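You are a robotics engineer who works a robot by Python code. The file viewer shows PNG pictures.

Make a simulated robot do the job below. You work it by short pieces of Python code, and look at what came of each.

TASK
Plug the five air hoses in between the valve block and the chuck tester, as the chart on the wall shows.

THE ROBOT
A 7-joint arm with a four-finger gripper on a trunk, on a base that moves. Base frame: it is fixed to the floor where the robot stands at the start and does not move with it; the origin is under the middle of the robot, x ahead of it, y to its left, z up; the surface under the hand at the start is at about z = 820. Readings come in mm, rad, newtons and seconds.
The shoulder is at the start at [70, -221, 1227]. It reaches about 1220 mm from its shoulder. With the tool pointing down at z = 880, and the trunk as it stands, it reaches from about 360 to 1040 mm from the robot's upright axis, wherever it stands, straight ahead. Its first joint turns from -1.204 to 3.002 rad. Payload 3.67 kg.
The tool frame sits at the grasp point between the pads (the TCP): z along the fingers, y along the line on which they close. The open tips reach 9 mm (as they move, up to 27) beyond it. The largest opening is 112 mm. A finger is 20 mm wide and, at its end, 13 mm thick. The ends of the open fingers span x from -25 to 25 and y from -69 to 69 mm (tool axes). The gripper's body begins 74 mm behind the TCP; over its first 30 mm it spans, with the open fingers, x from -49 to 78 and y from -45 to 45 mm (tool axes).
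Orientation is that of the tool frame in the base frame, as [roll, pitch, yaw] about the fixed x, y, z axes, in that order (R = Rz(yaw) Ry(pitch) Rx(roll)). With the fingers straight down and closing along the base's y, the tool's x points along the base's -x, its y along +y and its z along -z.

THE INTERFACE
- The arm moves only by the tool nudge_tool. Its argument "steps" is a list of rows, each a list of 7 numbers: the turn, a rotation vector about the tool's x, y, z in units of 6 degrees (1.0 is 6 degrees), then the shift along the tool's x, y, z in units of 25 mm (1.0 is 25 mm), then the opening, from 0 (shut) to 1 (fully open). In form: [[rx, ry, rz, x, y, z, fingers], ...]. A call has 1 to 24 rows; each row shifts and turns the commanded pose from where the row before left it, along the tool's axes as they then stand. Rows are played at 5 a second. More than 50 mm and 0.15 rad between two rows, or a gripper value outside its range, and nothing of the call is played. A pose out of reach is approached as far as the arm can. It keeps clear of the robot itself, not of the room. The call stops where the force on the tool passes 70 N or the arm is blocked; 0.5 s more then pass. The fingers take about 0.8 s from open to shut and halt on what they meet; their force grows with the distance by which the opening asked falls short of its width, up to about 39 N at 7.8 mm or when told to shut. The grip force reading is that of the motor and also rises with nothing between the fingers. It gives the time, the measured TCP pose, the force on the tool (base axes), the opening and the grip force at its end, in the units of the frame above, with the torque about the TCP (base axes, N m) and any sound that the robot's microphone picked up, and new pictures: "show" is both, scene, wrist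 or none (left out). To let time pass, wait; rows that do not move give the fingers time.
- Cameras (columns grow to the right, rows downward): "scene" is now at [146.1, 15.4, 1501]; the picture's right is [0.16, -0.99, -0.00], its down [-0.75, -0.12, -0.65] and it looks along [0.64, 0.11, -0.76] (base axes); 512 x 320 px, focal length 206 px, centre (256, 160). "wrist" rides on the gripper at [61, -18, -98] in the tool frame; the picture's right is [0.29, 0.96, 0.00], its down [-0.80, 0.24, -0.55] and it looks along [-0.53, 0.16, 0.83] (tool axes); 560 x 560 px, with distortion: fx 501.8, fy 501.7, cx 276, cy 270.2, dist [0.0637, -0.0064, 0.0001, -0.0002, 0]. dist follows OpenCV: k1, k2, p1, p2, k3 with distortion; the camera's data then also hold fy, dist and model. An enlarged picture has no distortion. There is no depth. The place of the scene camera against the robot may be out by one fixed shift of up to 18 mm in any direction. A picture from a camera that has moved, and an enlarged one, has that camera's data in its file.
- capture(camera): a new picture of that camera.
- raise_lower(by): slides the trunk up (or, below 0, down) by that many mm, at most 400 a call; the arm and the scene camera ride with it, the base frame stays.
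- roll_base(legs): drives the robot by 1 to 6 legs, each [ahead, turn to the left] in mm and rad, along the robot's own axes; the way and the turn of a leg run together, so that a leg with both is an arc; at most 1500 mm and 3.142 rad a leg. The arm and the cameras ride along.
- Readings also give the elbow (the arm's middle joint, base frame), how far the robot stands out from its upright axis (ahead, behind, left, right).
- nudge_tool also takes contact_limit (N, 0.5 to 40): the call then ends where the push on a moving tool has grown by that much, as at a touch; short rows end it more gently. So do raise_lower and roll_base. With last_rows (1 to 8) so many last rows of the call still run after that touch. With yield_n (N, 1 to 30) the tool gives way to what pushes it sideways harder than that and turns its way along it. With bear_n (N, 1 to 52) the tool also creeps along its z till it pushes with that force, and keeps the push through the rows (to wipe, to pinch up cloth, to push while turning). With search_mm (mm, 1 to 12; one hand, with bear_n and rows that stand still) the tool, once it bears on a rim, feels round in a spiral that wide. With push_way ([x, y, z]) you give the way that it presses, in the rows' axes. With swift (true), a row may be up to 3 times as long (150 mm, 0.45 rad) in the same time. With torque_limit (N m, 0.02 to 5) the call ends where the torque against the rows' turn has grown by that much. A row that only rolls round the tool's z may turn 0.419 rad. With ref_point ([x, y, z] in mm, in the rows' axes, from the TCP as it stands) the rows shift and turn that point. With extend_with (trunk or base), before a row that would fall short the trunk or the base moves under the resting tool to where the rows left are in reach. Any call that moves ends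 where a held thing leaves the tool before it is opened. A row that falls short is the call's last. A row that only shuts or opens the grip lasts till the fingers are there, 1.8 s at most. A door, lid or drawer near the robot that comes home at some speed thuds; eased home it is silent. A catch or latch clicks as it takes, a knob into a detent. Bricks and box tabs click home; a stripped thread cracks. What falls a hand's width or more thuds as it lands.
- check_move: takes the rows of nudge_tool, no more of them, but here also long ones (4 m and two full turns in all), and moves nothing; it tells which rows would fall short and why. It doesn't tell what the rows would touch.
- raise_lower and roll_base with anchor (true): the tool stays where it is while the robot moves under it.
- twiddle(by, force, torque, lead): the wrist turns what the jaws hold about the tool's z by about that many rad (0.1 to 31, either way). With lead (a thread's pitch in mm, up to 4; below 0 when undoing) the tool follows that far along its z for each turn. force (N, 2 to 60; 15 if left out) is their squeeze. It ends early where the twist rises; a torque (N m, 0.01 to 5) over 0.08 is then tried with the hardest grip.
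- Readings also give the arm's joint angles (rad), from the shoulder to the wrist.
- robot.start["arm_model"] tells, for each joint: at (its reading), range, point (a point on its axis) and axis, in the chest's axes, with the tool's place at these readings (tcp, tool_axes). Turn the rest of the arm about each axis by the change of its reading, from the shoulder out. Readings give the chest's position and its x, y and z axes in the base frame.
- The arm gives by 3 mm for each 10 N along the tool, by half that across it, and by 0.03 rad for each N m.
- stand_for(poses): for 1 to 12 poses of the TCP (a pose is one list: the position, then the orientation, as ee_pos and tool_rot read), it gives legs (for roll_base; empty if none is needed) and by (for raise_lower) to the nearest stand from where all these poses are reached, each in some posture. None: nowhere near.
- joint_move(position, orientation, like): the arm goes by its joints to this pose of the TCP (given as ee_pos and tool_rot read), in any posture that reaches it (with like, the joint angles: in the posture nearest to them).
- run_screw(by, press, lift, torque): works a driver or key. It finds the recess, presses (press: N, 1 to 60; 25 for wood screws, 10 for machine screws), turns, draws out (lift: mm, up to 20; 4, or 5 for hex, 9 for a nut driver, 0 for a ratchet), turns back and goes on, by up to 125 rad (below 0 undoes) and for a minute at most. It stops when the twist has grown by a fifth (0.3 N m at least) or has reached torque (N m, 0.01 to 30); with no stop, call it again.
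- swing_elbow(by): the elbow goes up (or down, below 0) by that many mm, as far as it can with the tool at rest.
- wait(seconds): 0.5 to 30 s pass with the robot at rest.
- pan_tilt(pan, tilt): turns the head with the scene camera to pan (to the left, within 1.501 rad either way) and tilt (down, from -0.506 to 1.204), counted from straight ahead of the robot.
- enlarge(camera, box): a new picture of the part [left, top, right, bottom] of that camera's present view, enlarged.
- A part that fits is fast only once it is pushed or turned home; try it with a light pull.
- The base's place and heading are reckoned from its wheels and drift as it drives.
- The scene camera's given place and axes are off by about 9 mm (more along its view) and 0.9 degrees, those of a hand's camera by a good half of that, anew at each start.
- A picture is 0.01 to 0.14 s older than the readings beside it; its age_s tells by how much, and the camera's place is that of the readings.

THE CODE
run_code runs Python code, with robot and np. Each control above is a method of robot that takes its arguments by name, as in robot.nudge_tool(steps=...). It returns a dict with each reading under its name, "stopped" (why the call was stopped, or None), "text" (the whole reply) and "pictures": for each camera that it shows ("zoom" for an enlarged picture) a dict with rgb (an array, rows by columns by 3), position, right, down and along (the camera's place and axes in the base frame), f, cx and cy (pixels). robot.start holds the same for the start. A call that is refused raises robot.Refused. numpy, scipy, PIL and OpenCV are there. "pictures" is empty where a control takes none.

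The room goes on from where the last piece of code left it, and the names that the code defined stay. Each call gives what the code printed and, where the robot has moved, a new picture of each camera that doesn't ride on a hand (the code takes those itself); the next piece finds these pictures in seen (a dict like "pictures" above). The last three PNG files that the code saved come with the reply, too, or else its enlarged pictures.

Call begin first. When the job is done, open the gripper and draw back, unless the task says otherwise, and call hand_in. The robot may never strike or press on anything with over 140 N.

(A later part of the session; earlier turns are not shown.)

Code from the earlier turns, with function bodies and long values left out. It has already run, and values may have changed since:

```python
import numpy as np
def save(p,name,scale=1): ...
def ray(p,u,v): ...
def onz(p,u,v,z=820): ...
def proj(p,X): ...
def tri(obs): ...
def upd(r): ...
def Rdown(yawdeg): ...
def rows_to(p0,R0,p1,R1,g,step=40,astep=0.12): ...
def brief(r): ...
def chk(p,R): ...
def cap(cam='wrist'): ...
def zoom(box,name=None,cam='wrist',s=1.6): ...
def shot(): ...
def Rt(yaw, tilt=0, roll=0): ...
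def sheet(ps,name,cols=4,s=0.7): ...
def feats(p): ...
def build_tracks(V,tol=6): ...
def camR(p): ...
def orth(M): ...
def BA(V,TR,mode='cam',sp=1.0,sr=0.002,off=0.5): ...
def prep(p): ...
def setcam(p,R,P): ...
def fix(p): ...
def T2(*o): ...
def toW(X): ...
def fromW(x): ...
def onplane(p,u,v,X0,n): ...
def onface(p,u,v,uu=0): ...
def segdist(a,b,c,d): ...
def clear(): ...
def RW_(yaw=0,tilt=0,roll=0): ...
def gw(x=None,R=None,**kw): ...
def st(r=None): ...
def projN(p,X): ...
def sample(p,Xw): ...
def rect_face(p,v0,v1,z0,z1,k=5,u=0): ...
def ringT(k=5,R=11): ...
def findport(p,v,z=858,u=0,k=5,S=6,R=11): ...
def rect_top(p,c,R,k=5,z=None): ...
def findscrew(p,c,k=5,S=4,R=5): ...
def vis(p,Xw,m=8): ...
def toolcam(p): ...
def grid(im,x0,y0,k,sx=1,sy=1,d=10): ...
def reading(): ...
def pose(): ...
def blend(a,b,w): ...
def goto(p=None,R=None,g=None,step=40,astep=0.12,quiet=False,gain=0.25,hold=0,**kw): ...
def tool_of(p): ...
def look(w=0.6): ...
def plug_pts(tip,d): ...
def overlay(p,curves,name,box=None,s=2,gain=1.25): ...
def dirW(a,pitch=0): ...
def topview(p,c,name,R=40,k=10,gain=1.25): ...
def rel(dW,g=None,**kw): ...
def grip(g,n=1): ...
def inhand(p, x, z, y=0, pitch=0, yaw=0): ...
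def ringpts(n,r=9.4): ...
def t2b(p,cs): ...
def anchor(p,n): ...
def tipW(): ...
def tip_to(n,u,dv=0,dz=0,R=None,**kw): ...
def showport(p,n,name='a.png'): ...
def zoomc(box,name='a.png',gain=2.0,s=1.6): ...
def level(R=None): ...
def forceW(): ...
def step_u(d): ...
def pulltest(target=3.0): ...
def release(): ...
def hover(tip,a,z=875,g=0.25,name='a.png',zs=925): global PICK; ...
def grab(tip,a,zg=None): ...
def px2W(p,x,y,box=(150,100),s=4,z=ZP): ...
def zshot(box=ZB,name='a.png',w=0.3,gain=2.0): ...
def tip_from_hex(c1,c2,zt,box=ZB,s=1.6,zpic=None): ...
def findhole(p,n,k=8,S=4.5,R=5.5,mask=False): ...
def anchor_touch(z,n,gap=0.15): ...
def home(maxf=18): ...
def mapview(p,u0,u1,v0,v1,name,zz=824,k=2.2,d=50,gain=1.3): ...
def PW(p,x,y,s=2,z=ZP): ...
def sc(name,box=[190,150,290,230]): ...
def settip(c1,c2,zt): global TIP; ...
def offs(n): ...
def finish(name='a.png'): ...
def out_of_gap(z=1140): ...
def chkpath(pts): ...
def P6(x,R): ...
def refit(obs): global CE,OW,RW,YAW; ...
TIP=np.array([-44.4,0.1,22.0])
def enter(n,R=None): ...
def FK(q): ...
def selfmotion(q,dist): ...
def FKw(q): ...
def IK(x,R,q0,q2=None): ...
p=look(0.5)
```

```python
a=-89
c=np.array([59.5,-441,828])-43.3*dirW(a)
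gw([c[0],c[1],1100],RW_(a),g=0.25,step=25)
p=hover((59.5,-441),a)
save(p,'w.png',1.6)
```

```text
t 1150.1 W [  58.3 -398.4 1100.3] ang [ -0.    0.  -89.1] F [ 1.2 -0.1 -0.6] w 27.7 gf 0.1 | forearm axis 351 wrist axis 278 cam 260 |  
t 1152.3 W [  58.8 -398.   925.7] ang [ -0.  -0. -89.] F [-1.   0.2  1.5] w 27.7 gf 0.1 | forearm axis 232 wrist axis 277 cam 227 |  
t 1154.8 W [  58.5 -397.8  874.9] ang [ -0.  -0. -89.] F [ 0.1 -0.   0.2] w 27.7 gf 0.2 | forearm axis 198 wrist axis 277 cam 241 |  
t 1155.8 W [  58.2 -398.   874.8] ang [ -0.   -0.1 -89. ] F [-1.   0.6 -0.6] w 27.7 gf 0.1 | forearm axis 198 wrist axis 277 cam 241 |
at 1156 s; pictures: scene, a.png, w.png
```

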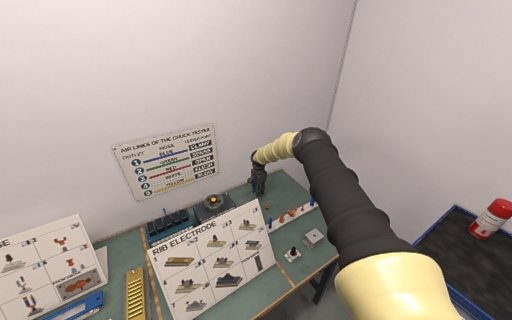

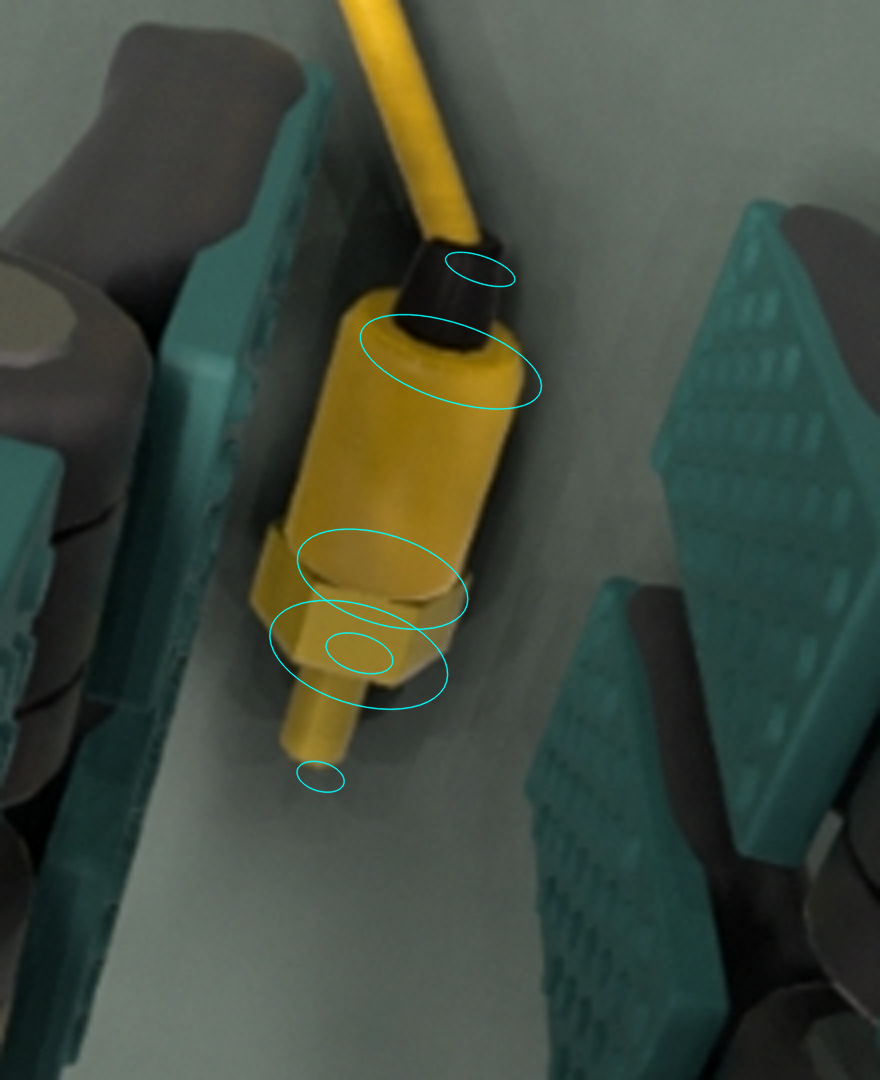

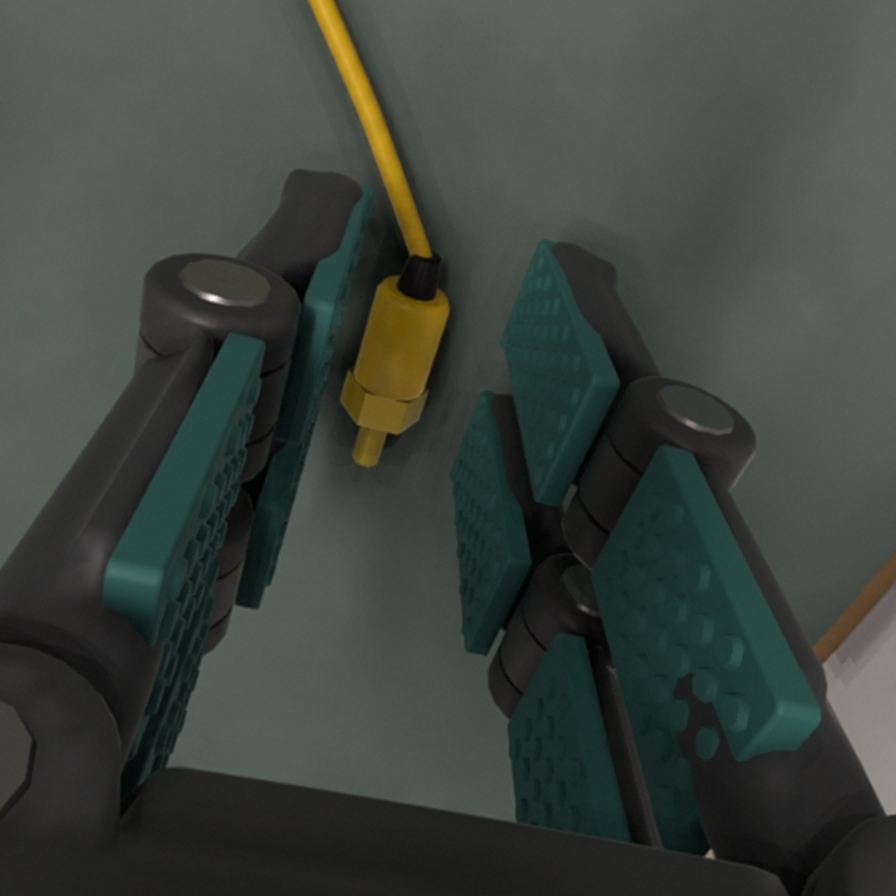

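```python
tip=px2W(p,314,751)+0.2*dirW(a);print(tip)
grip(0.36,2)
p=grab(tip,a)
save(p,'b.png',1.6)
st();ZT=toW(pose()[0])[2]-828;print(ZT)
p=look(0.3);save(p,'w.png',1.6)
```

```text
[  58.184 -438.601  828.   ]
t 1156.6 W [  58.2 -398.   874.8] ang [ -0.   -0.1 -89. ] F [-0.3  0.2 -0.4] w 40.2 gf 0.0 | forearm axis 198 wrist axis 277 cam 241 |  
t 1157.7 W [  57.8 -395.6  859.8] ang [ -0.  -0. -89.] F [-0.2  0.4  0.4] w 40.2 gf 0.2 | forearm axis 185 wrist axis 275 cam 246 |  
t 1159.2 W [  57.6 -395.4  849.9] ang [ -0.1  -0.1 -89. ] F [0.2 0.5 0.1] w 40.2 gf 0.1 | forearm axis 180 wrist axis 275 cam 251 |  
t 1160.2 W [  57.9 -395.2  850.2] ang [ -0.1  -0.1 -89. ] F [-0.1  0.5 -0.5] w 40.2 gf 0.0 | forearm axis 180 wrist axis 276 cam 251 |  
t 1161.1 W [  57.9 -395.2  850.2] ang [ -0.1  -0.1 -89. ] F [-0.3  0.1  0. ] w 17.6 gf 15.6 | forearm axis 179 wrist axis 276 cam 251 |  
t 1161.8 W [  57.9 -395.2  850.2] ang [ -0.1  -0.1 -89. ] F [-0.4  0.4  0.6] w 17.6 gf 39.3 | forearm axis 179 wrist axis 276 cam 251 |  
t 1161.8 W [  57.9 -395.2  850.2] ang [ -0.1  -0.1 -89. ] F [-0.4  0.4  0.6] w 17.6 gf 39.3 | forearm axis 179 wrist axis 276 cam 251 |  
22.247187349116302
at 1163 s; pictures: scene, b.png, w.png
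```

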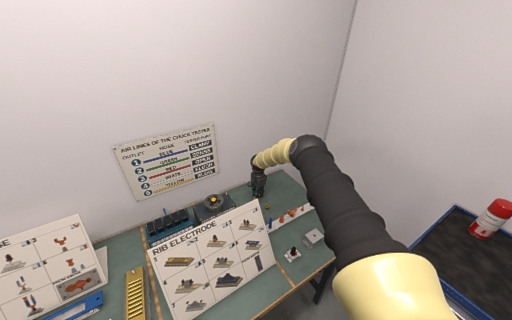

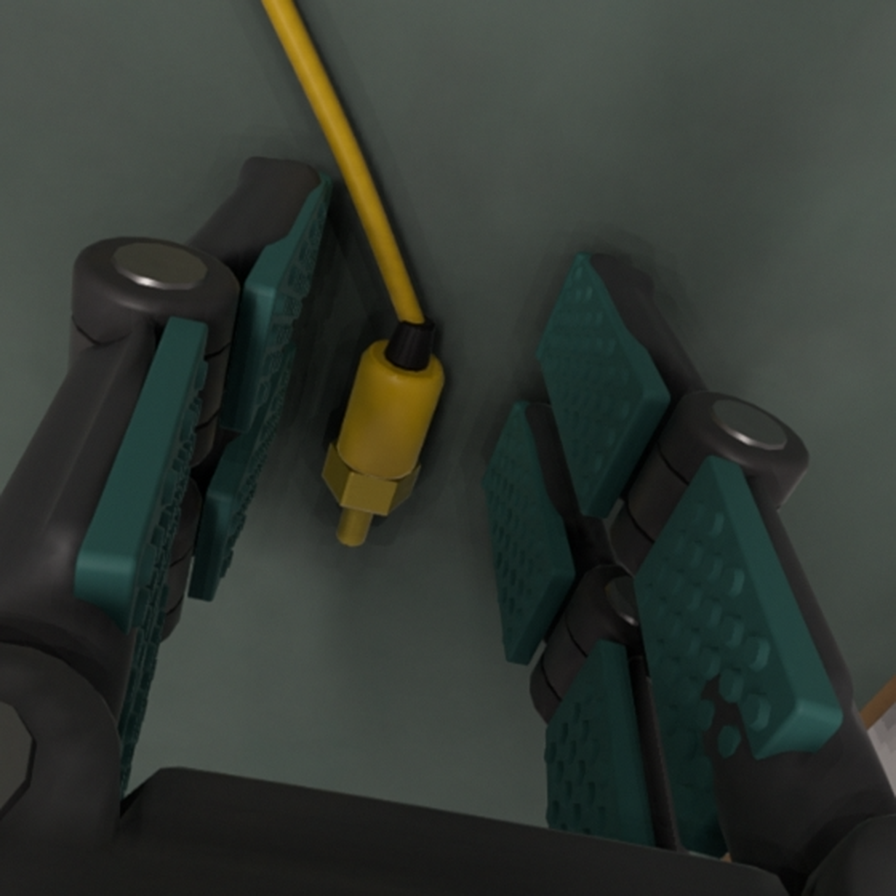

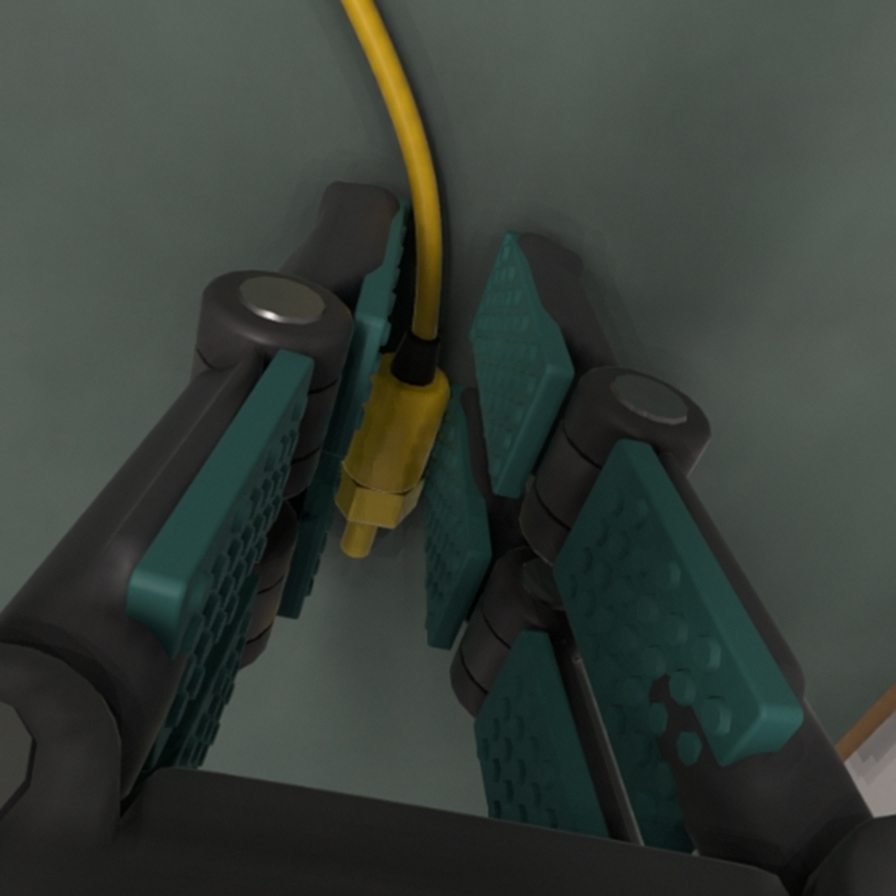

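```python
gw([56,-395,870],step=5)
p,z=zshot(w=0.5,gain=1.5,name='c.png')
gw([45,-400,950],step=8)
gw([10,-410,1040],step=8)
sc('a.png',[190,130,320,240])
p=look(0.3);save(p,'w.png',1.6)
```

```text
t 1164.2 W [  56.2 -395.3  870. ] ang [ -0.1  -0.  -89. ] F [-0.4  0.6  0.2] w 17.6 gf 39.2 | forearm axis 193 wrist axis 274 cam 241 |  
t 1167.8 W [  44.7 -399.8  949.9] ang [ -0.1   0.  -89. ] F [-0.6 -0.  -0.4] w 17.6 gf 38.8 | forearm axis 247 wrist axis 267 cam 212 |  
t 1170.9 W [   9.8 -409.9 1040.1] ang [ -0.1   0.  -89. ] F [-0.2 -0.8 -0.4] w 17.6 gf 38.9 | forearm axis 300 wrist axis 247 cam 199 |
at 1172 s; pictures: scene, c.png, a.png, w.png
```

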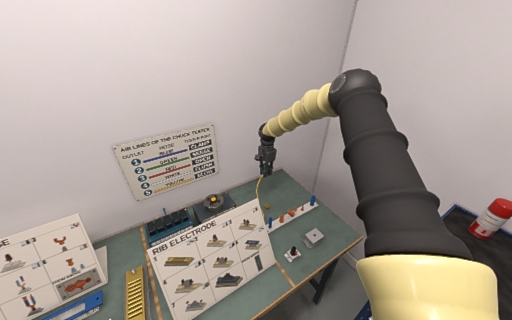

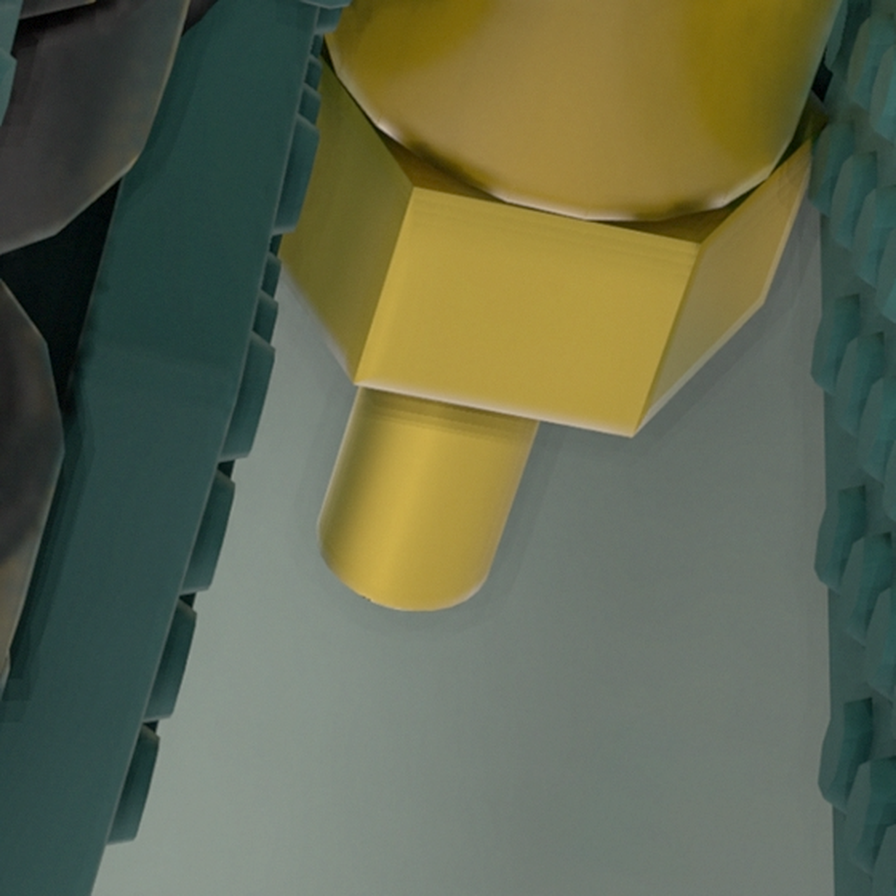

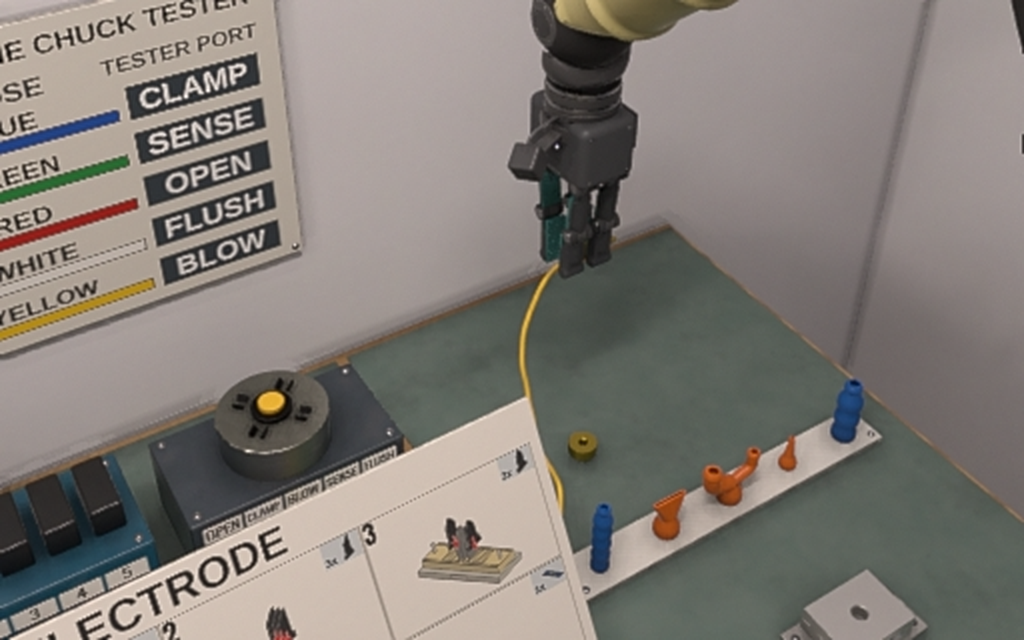

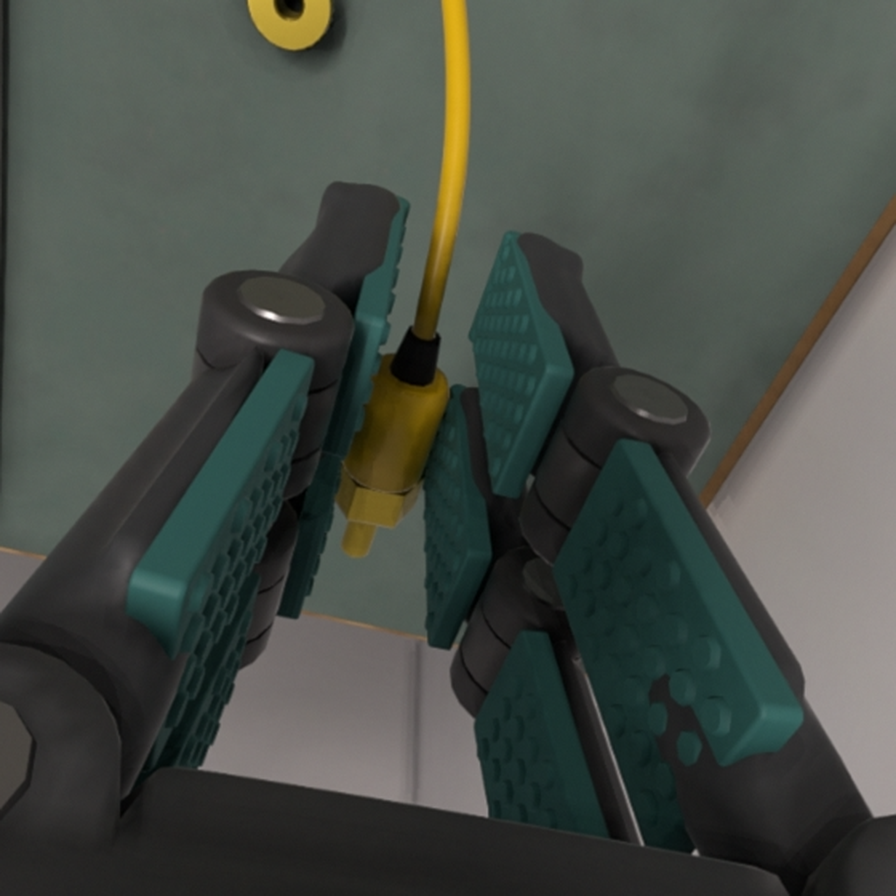

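```python
gw([-10,-390,1100],RW_(-45),step=8,astep=0.07)
gw([-25,-320,1170],RW_(0),step=8,astep=0.07)
sc('b.png',[170,110,320,240])
gw([-35,-200,1220],RW_(0),step=8,astep=0.07)
sc('a.png',[170,110,320,240])
p=look(0.3);save(p,'w.png',1.6)
```

```text
t 1174.7 W [ -10.4 -390.  1100.1] ang [ -0.  -0. -45.] F [0.7 0.3 0. ] w 17.6 gf 38.8 | forearm axis 324 wrist axis 219 cam 198 |  
t 1177.9 W [ -25.2 -320.  1170.2] ang [-0.1 -0.1 -0.1] F [-0.1 -0.1  1.4] w 17.6 gf 38.2 | forearm axis 350 wrist axis 187 cam 238 |  
t 1182.0 W [ -35.5 -199.5 1219.4] ang [-0.1 -0.1 -0.1] F [-0.5  1.2  0.5] w 17.6 gf 39.5 | forearm axis 383 wrist axis 193 cam 260 |
at 1184 s; pictures: scene, b.png, a.png, w.png
```

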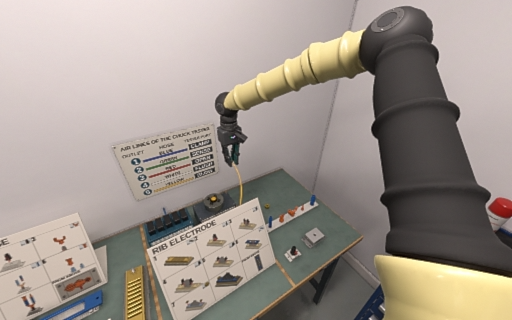

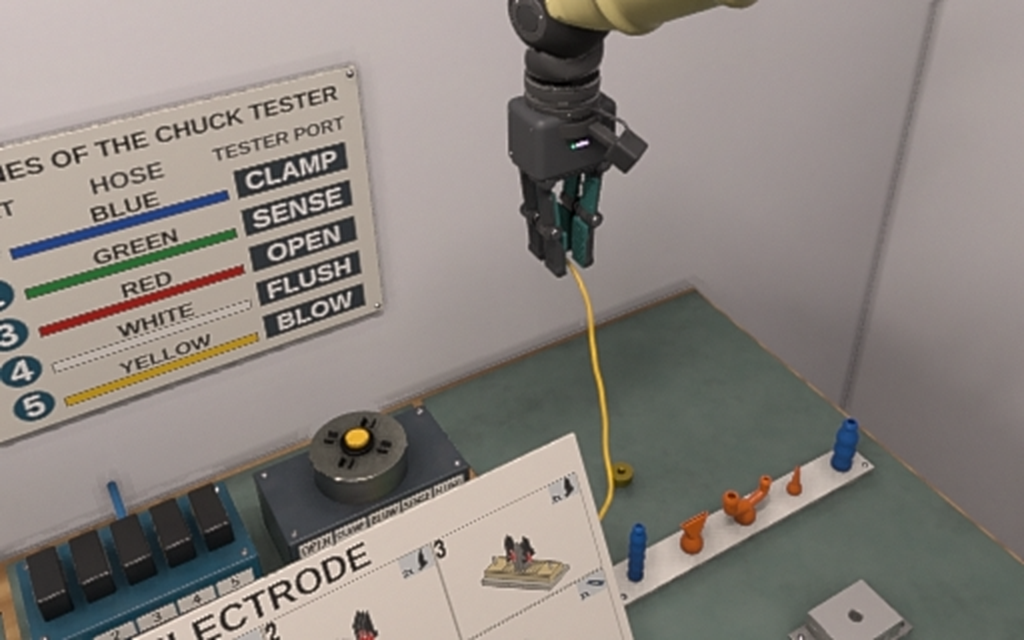

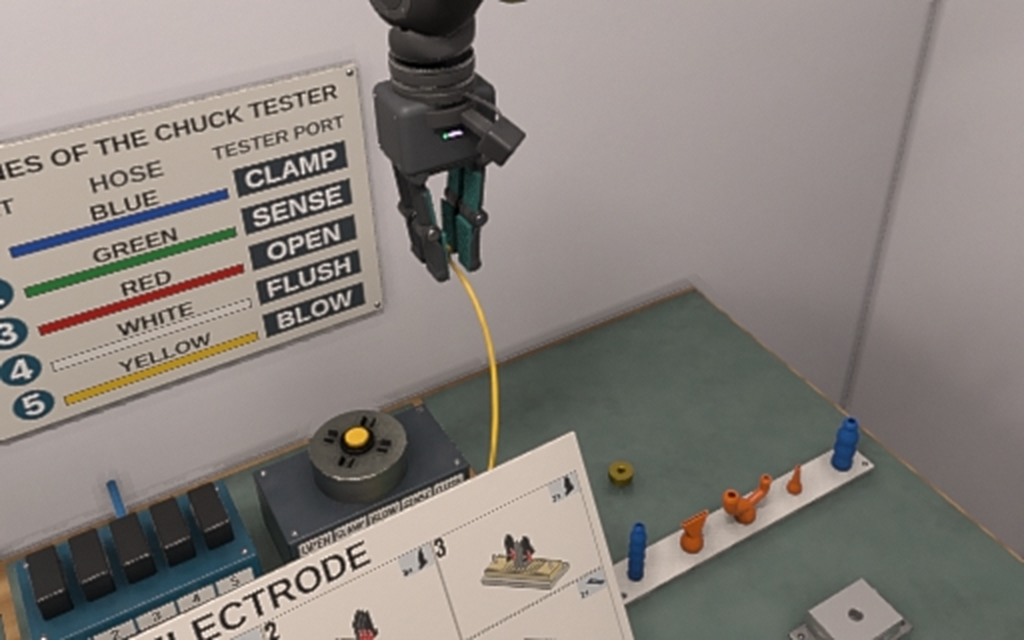

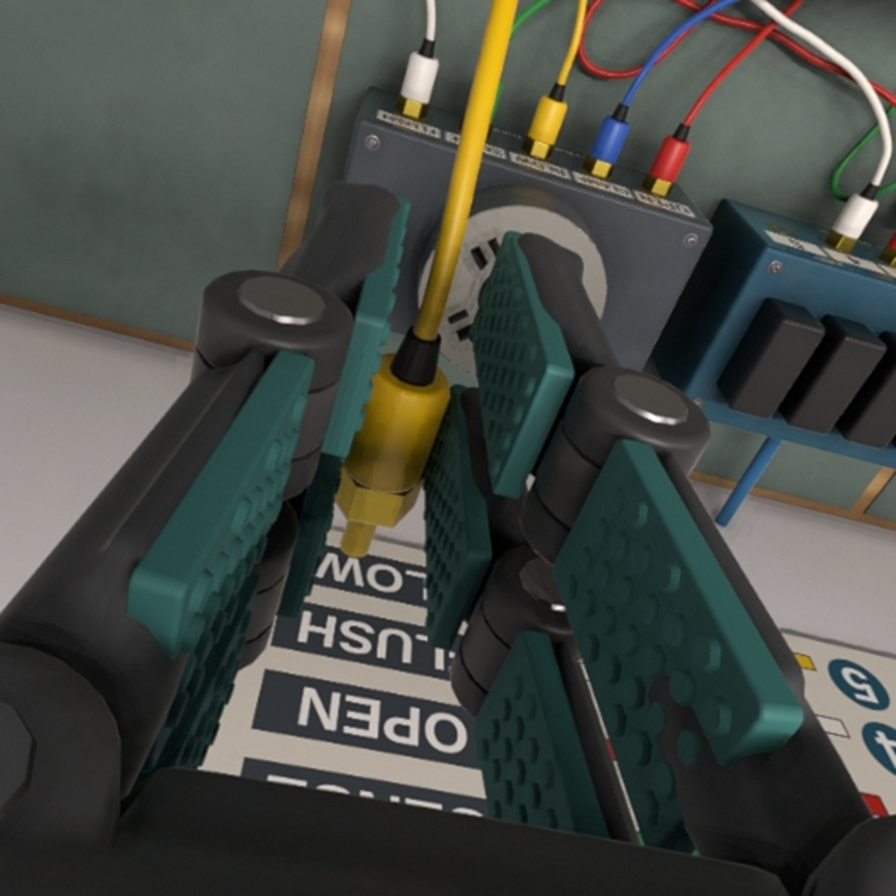

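```python
gw([-40,-60,1210],RW_(0),step=8)
gw([-45,70,1130],RW_(0),step=8)
p=look(0.3);save(p,'b.png',1.6)
gw([-45,70,1030],RW_(0),step=8)
p=look(0.3);save(p,'a.png',1.6)
gw([-48,45,945],RW_(0),step=8)
p=look(0.3);save(p,'w.png',1.6)
```

```text
t 1187.5 W [ -40.1  -60.2 1209.8] ang [-0.   0.   0.1] F [-0.2  0.3  0.2] w 17.6 gf 38.3 | forearm axis 374 wrist axis 186 cam 251 |  
t 1192.0 W [ -44.7   70.1 1129.6] ang [-0.   0.   0.1] F [-0.3 -0.5 -0.3] w 17.6 gf 39.3 | forearm axis 300 wrist axis 142 cam 174 |  
t 1196.0 W [ -45.    69.9 1029.7] ang [-0.   0.1  0.1] F [ 0.2 -0.5 -0.3] w 17.6 gf 39.0 | forearm axis 215 wrist axis 133 cam 87 |  
t 1200.0 W [-47.8  45.1 945.2] ang [-0.1 -0.1 -0. ] F [-0.3 -1.1 -0.3] w 17.6 gf 38.4 | forearm axis 154 wrist axis 129 cam 61 |
at 1201 s; pictures: scene, b.png, a.png, w.png
```

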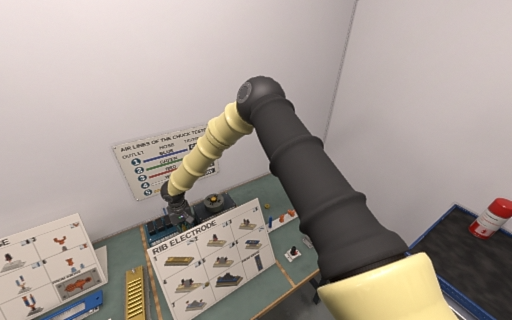

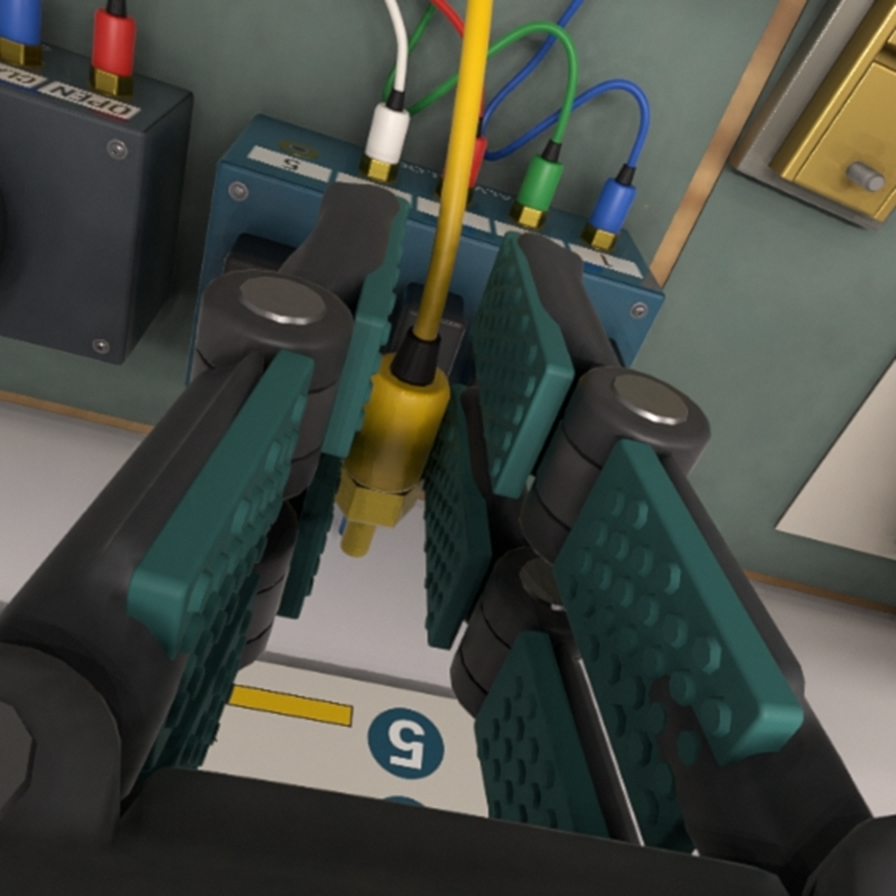

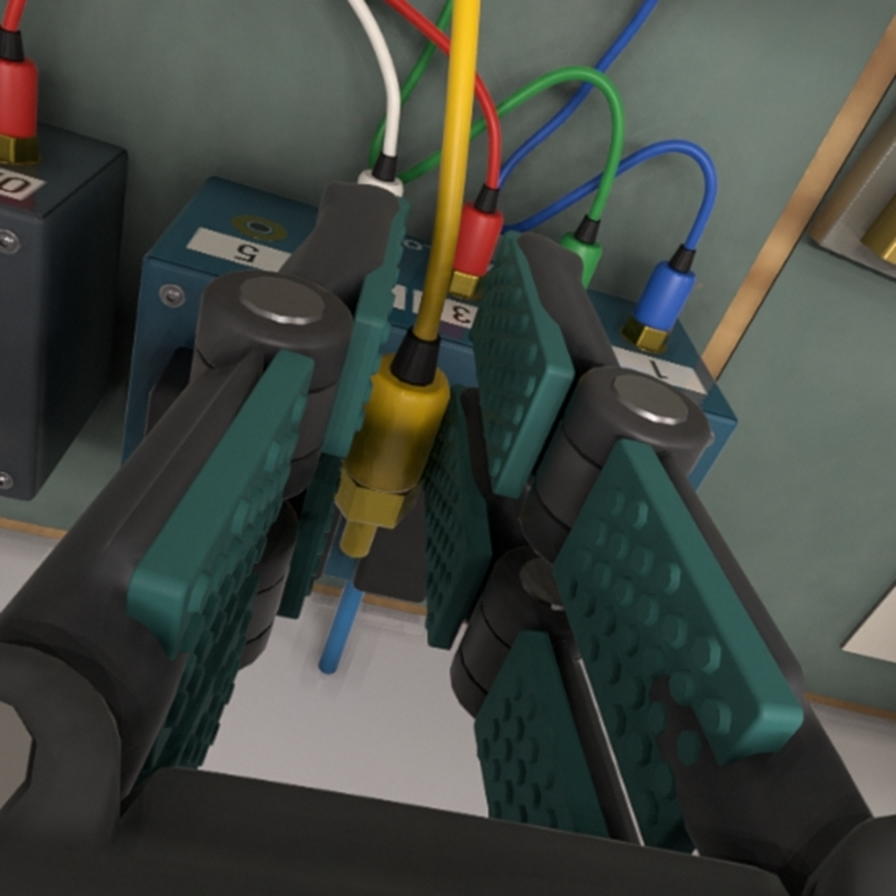

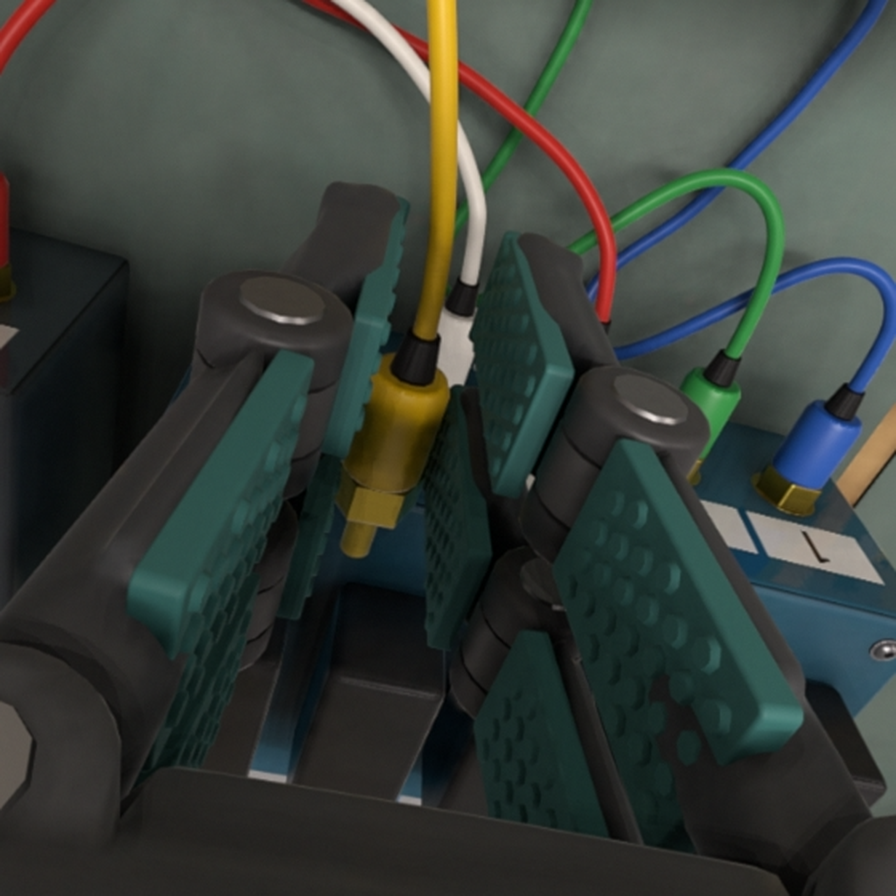

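```python
gw([-52,24.2,925],RW_(0),step=6)
gw([-54,24.2,905],RW_(0),step=6)
p,z=zshot(w=0.5,gain=1.5,name='c.png');save(p,'w.png',1.6)
```

```text
t 1202.5 W [-51.8  24.7 925.5] ang [-0.  -0.1 -0.1] F [ 0.  -0.5  0.2] w 17.6 gf 38.0 | forearm axis 140 wrist axis 125 cam 67 |  
t 1203.5 W [-53.6  24.3 904.7] ang [ 0.1 -0.1  0.1] F [-0.4  0.4 -0.9] w 17.6 gf 38.9 | forearm axis 128 wrist axis 123 cam 80 |
at 1205 s; pictures: scene, c.png, w.png
```

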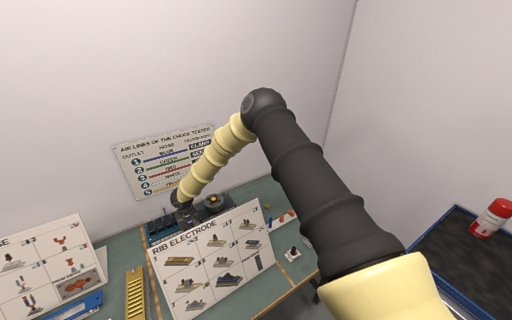

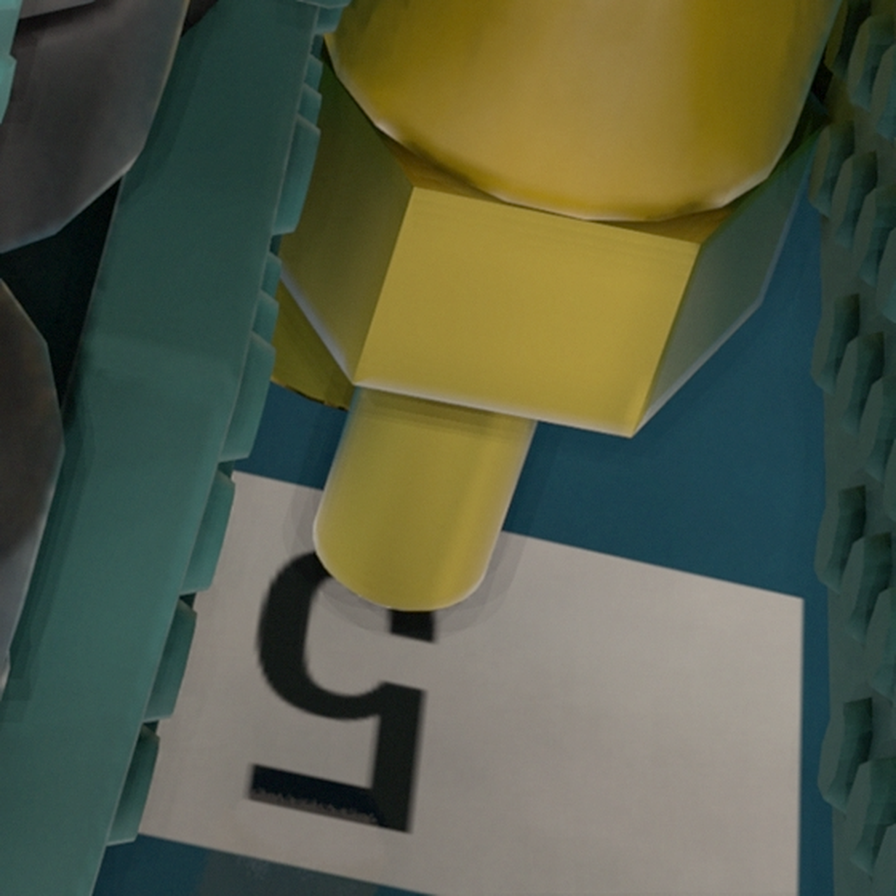

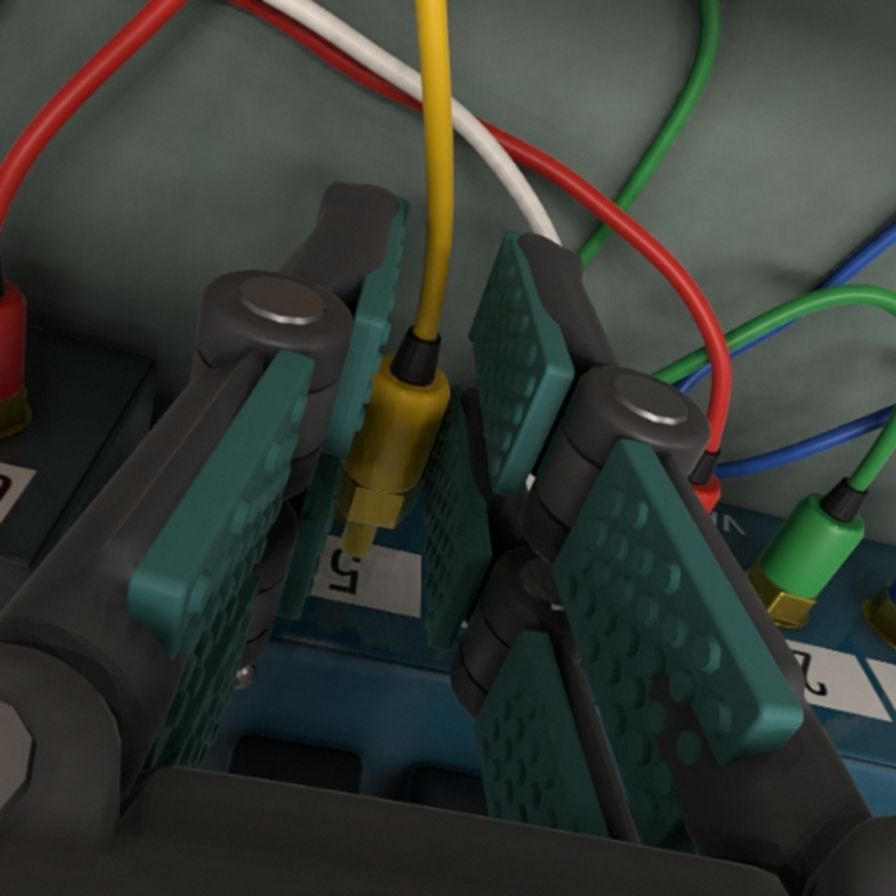

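```python
settip((354,384),(634,437),ZT)
TIP=TIP+np.array([0.1,-0.5,0]);print(TIP)
ok=enter('5'); print(ok)
p=look(); save(p,'w.png',1.6)
```

```text
TIP [-45.192   0.614  22.247]
[-45.092   0.114  22.247]
t 1206.1 W [-54.1  24.1 882. ] ang [0. 0. 0.] F [-0.1  0.8 -0.4] w 17.6 gf 39.1 | forearm axis 116 wrist axis 123 cam 99 |  
   tip [-8.  0. -0.]
hole offset [ 0.  -0.5 -1.5] score 0.93
t 1208.0 W [-49.6  24.1 882.4] ang [0. 0. 0.] F [ 0.7  0.3 -0.7] w 17.6 gf 38.8 | forearm axis 120 wrist axis 127 cam 101 |  
   tip [-3.5  0.   0.4]
hole offset [0.    0.375 0.   ] score 0.92
  before [-3.519 -0.505  0.212]
t 1211.9 W [-47.   24.1 879. ] ang [0.  0.2 0. ] F [-0.9  0.1 -0.7] w 17.6 gf 38.5 | forearm axis 121 wrist axis 131 cam 105 | stopped in row 12: the force on the tool changed by as much as was asked; the commanded pose now lies on the row's line, as far along as the tool got 
   tip [-0.959  0.087 -3.227]
hole offset [ 0.     1.375 -1.625] score 0.87
touch offset [-0.15  -1.662 -1.497]
t 1213.6 W [-49.7  22.3 880.7] ang [0.1 0.2 0.1] F [-0.4  0.8 -0.1] w 17.6 gf 39.2 | forearm axis 120 wrist axis 128 cam 102 |  
t 1214.3 W [-48.6  24.1 882.4] ang [0. 0. 0.] F [0.  0.  0.1] w 17.6 gf 38.6 | forearm axis 121 wrist axis 128 cam 101 |  
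   tip [-2.5  0.   0.4]
hole offset [ 0.    -0.375 -0.75 ] score 0.89
  before [-2.5    0.375  1.15 ]
t 1218.8 W [-38.1  24.1 882.4] ang [-0.  0.  0.] F [-6.1  1.  -2.8] w 17.6 gf 38.8 | forearm axis 128 wrist axis 139 cam 107 |  
   tip [ 8.  -0.   0.4]
True
at 1221 s; pictures: scene, b.png, w.png
```

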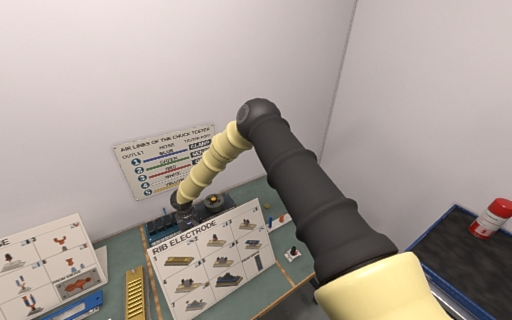

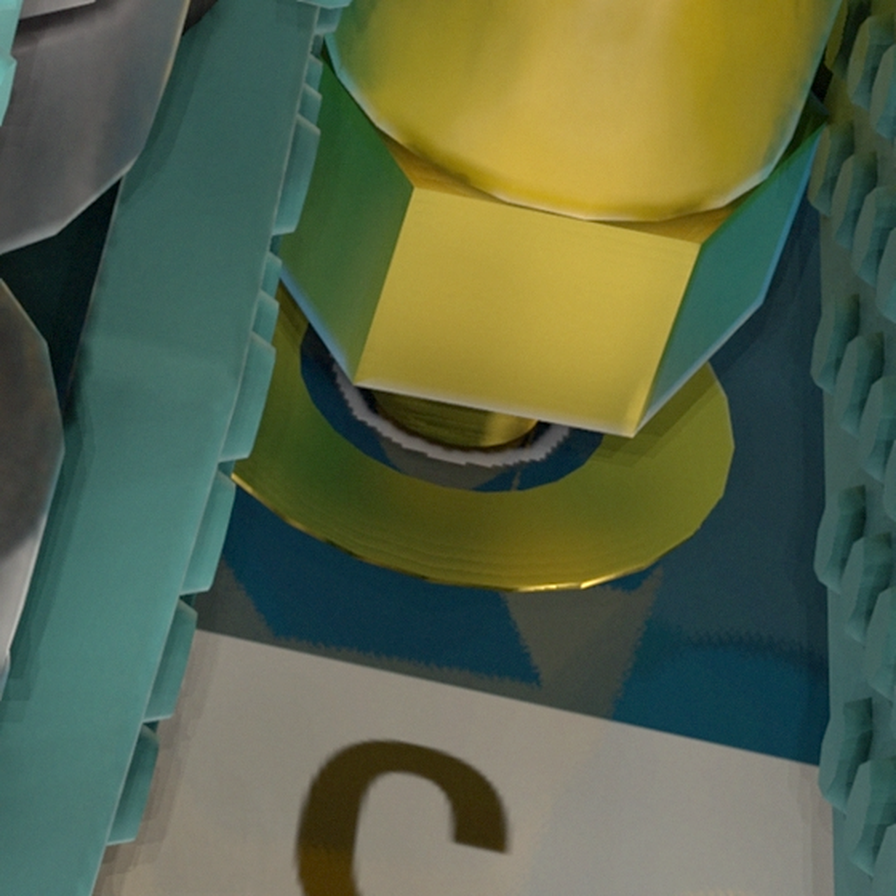

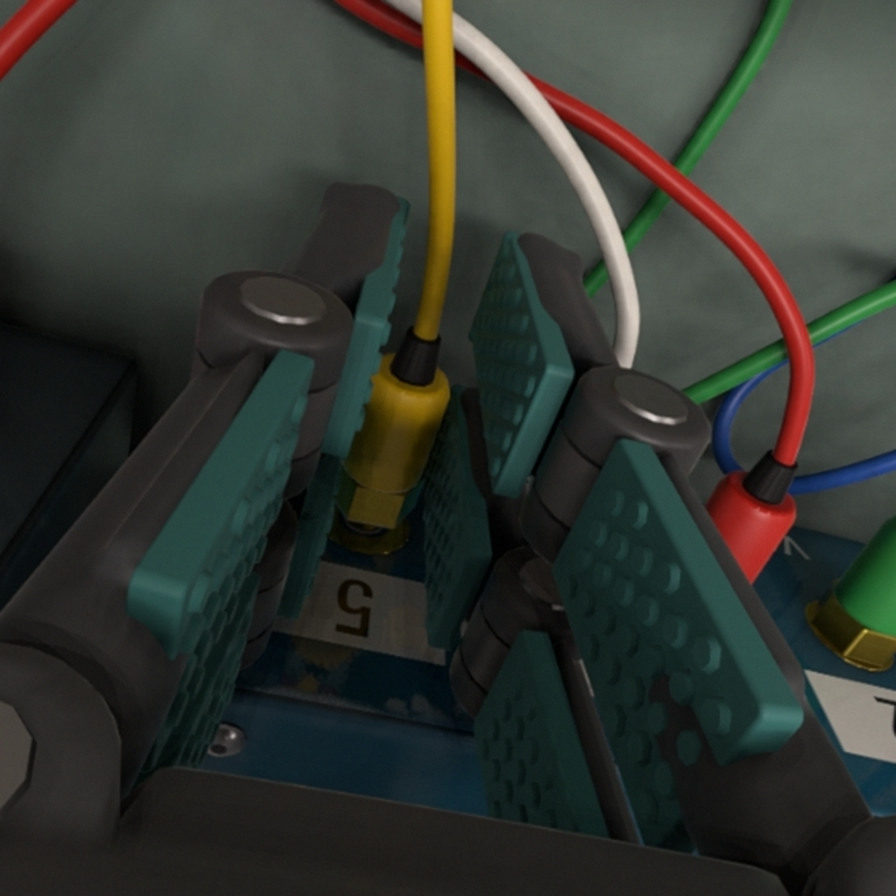

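```python
print(finish())
p=look(); save(p,'w.png',1.6)
```

```text
t 1224.0 W [-33.3  24.2 881.8] ang [-0.2  0.3  0. ] F [-10.1  -1.2   0.4] w 17.6 gf 38.7 | forearm axis 133 wrist axis 145 cam 111 |  
  depth 12.7 [-9.5 -1.4  0.1] False
  >> heard: snap
t 1226.0 W [-31.8  24.4 882.2] ang [-0.2  0.4 -0. ] F [-11.1  -0.9  -0.8] w 17.6 gf 38.8 | forearm axis 134 wrist axis 146 cam 112 |  
  depth 14.1 [-11.4  -0.6  -2. ] True
t 1227.9 W [-31.4  24.5 882.2] ang [-0.1  0.4 -0. ] F [-15.2  -1.1   1.1] w 17.6 gf 38.6 | forearm axis 134 wrist axis 147 cam 112 |  
  depth 14.5 [-15.1  -1.    1. ] True
  back -2.0 F [-11.5  -0.   -1.3]
  back -4.0 F [-5.2  0.3 -2.8]
  back -5.7 F [-2.1  0.3 -2.7]
  back -6.9 F [ 1.9 -0.3 -0.7]
  back -7.2 F [ 2.5 -0.7  0.6]
  back -7.5 F [ 6.1 -0.1  0.4]
snap True holds True
t 1236.4 W [-33.6  24.3 881.1] ang [-0.1 -0.3  0.1] F [ 0.1 -0.5  0.1] w 24.1 gf 0.1 | forearm axis 130 wrist axis 142 cam 111 |  
t 1238.0 W [-34.6  24.  907.2] ang [-0.1 -0.2  0. ] F [-0.  -0.1  0.4] w 24.1 gf 0.0 | forearm axis 143 wrist axis 142 cam 92 |  
True
at 1239 s; pictures: scene, a.png, w.png
```

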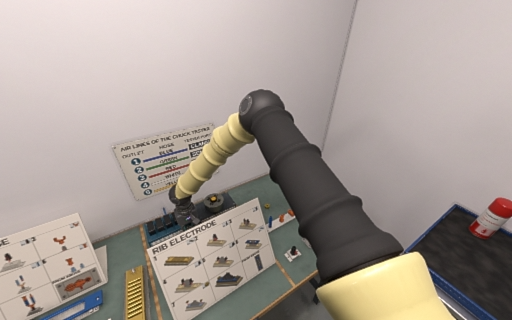

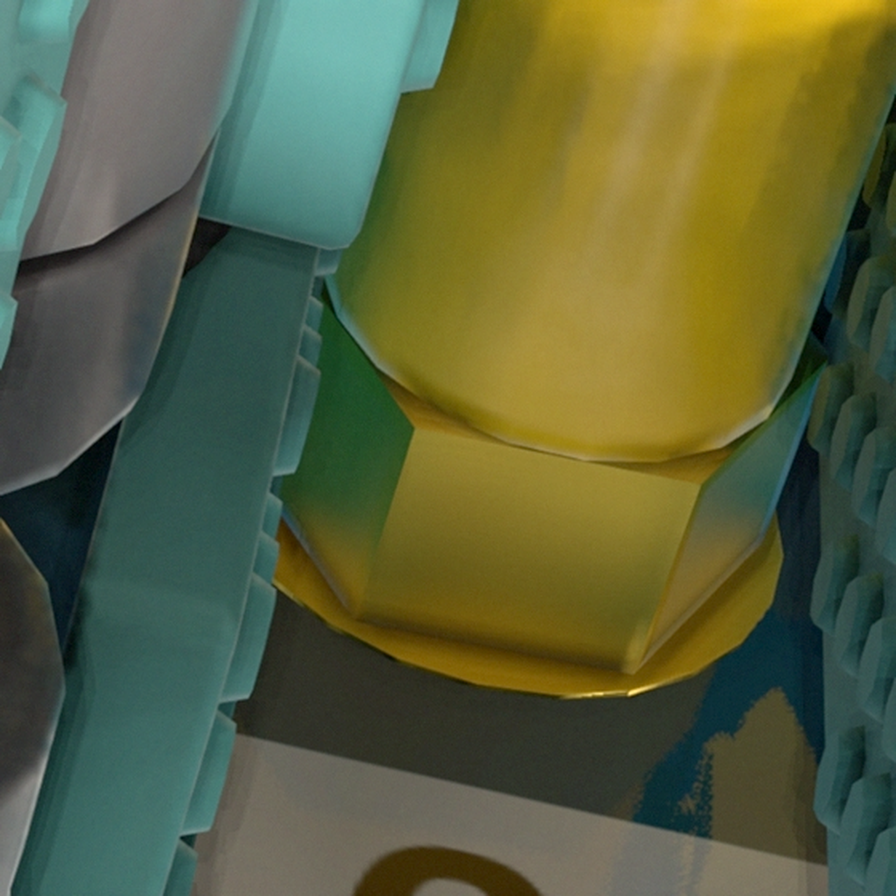

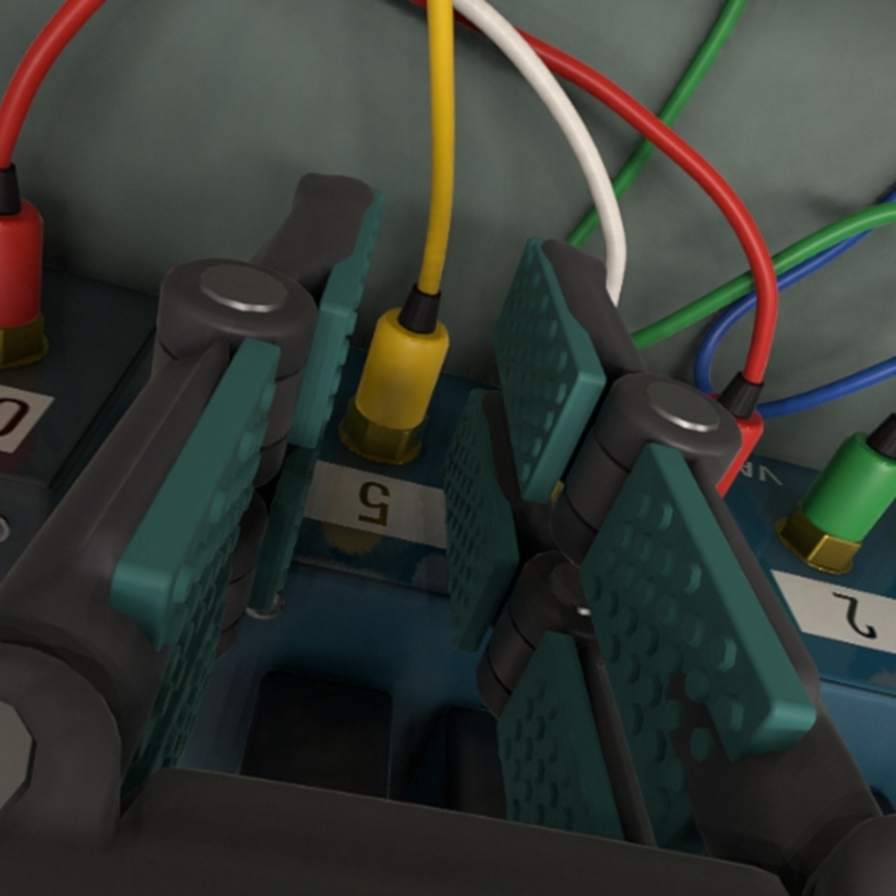

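```python
out_of_gap()
gw([-90,80,1160],RW_(0),step=20)
p=look(0.6);save(p,'a.png',1.8)
mapview(p,-120,40,-10,200,'va.png',zz=860)
gw([-90,-140,1160],RW_(0),step=20)
p2=look(0.6);save(p2,'b.png',1.8)
gw([-60,90,1230],RW_(-90,-10),step=25)
p3=look(0.6);save(p3,'w.png',1.8)
```

```text
t 1240.2 W [ -36.4   24.  1000.3] ang [0. 0. 0.] F [-0.3  0.5  0.2] w 24.1 gf 0.2 | forearm axis 198 wrist axis 140 cam 76 |  
t 1241.7 W [ -35.7   23.7 1139.5] ang [-0.   0.1 -0. ] F [ 1.3  0.1 -0.8] w 111.5 gf 0.1 | forearm axis 312 wrist axis 152 cam 186 |  
t 1243.2 W [ -89.8   80.2 1159.5] ang [-0.1  0.  -0. ] F [0.9 0.3 0.4] w 111.5 gf 0.1 | forearm axis 311 wrist axis 118 cam 193 |  
t 1247.2 W [ -89.6 -139.8 1159.4] ang [ 0.1 -0.  -0. ] F [-0.3  0.3  0.1] w 111.5 gf 0.1 | forearm axis 310 wrist axis 113 cam 193 |  
t 1252.1 W [ -60.3   90.2 1230.7] ang [  0.1  10.  -90. ] F [-0.1  1.1 -1.2] w 111.5 gf 0.0 | forearm axis 385 wrist axis 190 cam 292 |
at 1253 s; pictures: scene, va.png, b.png, w.png
```

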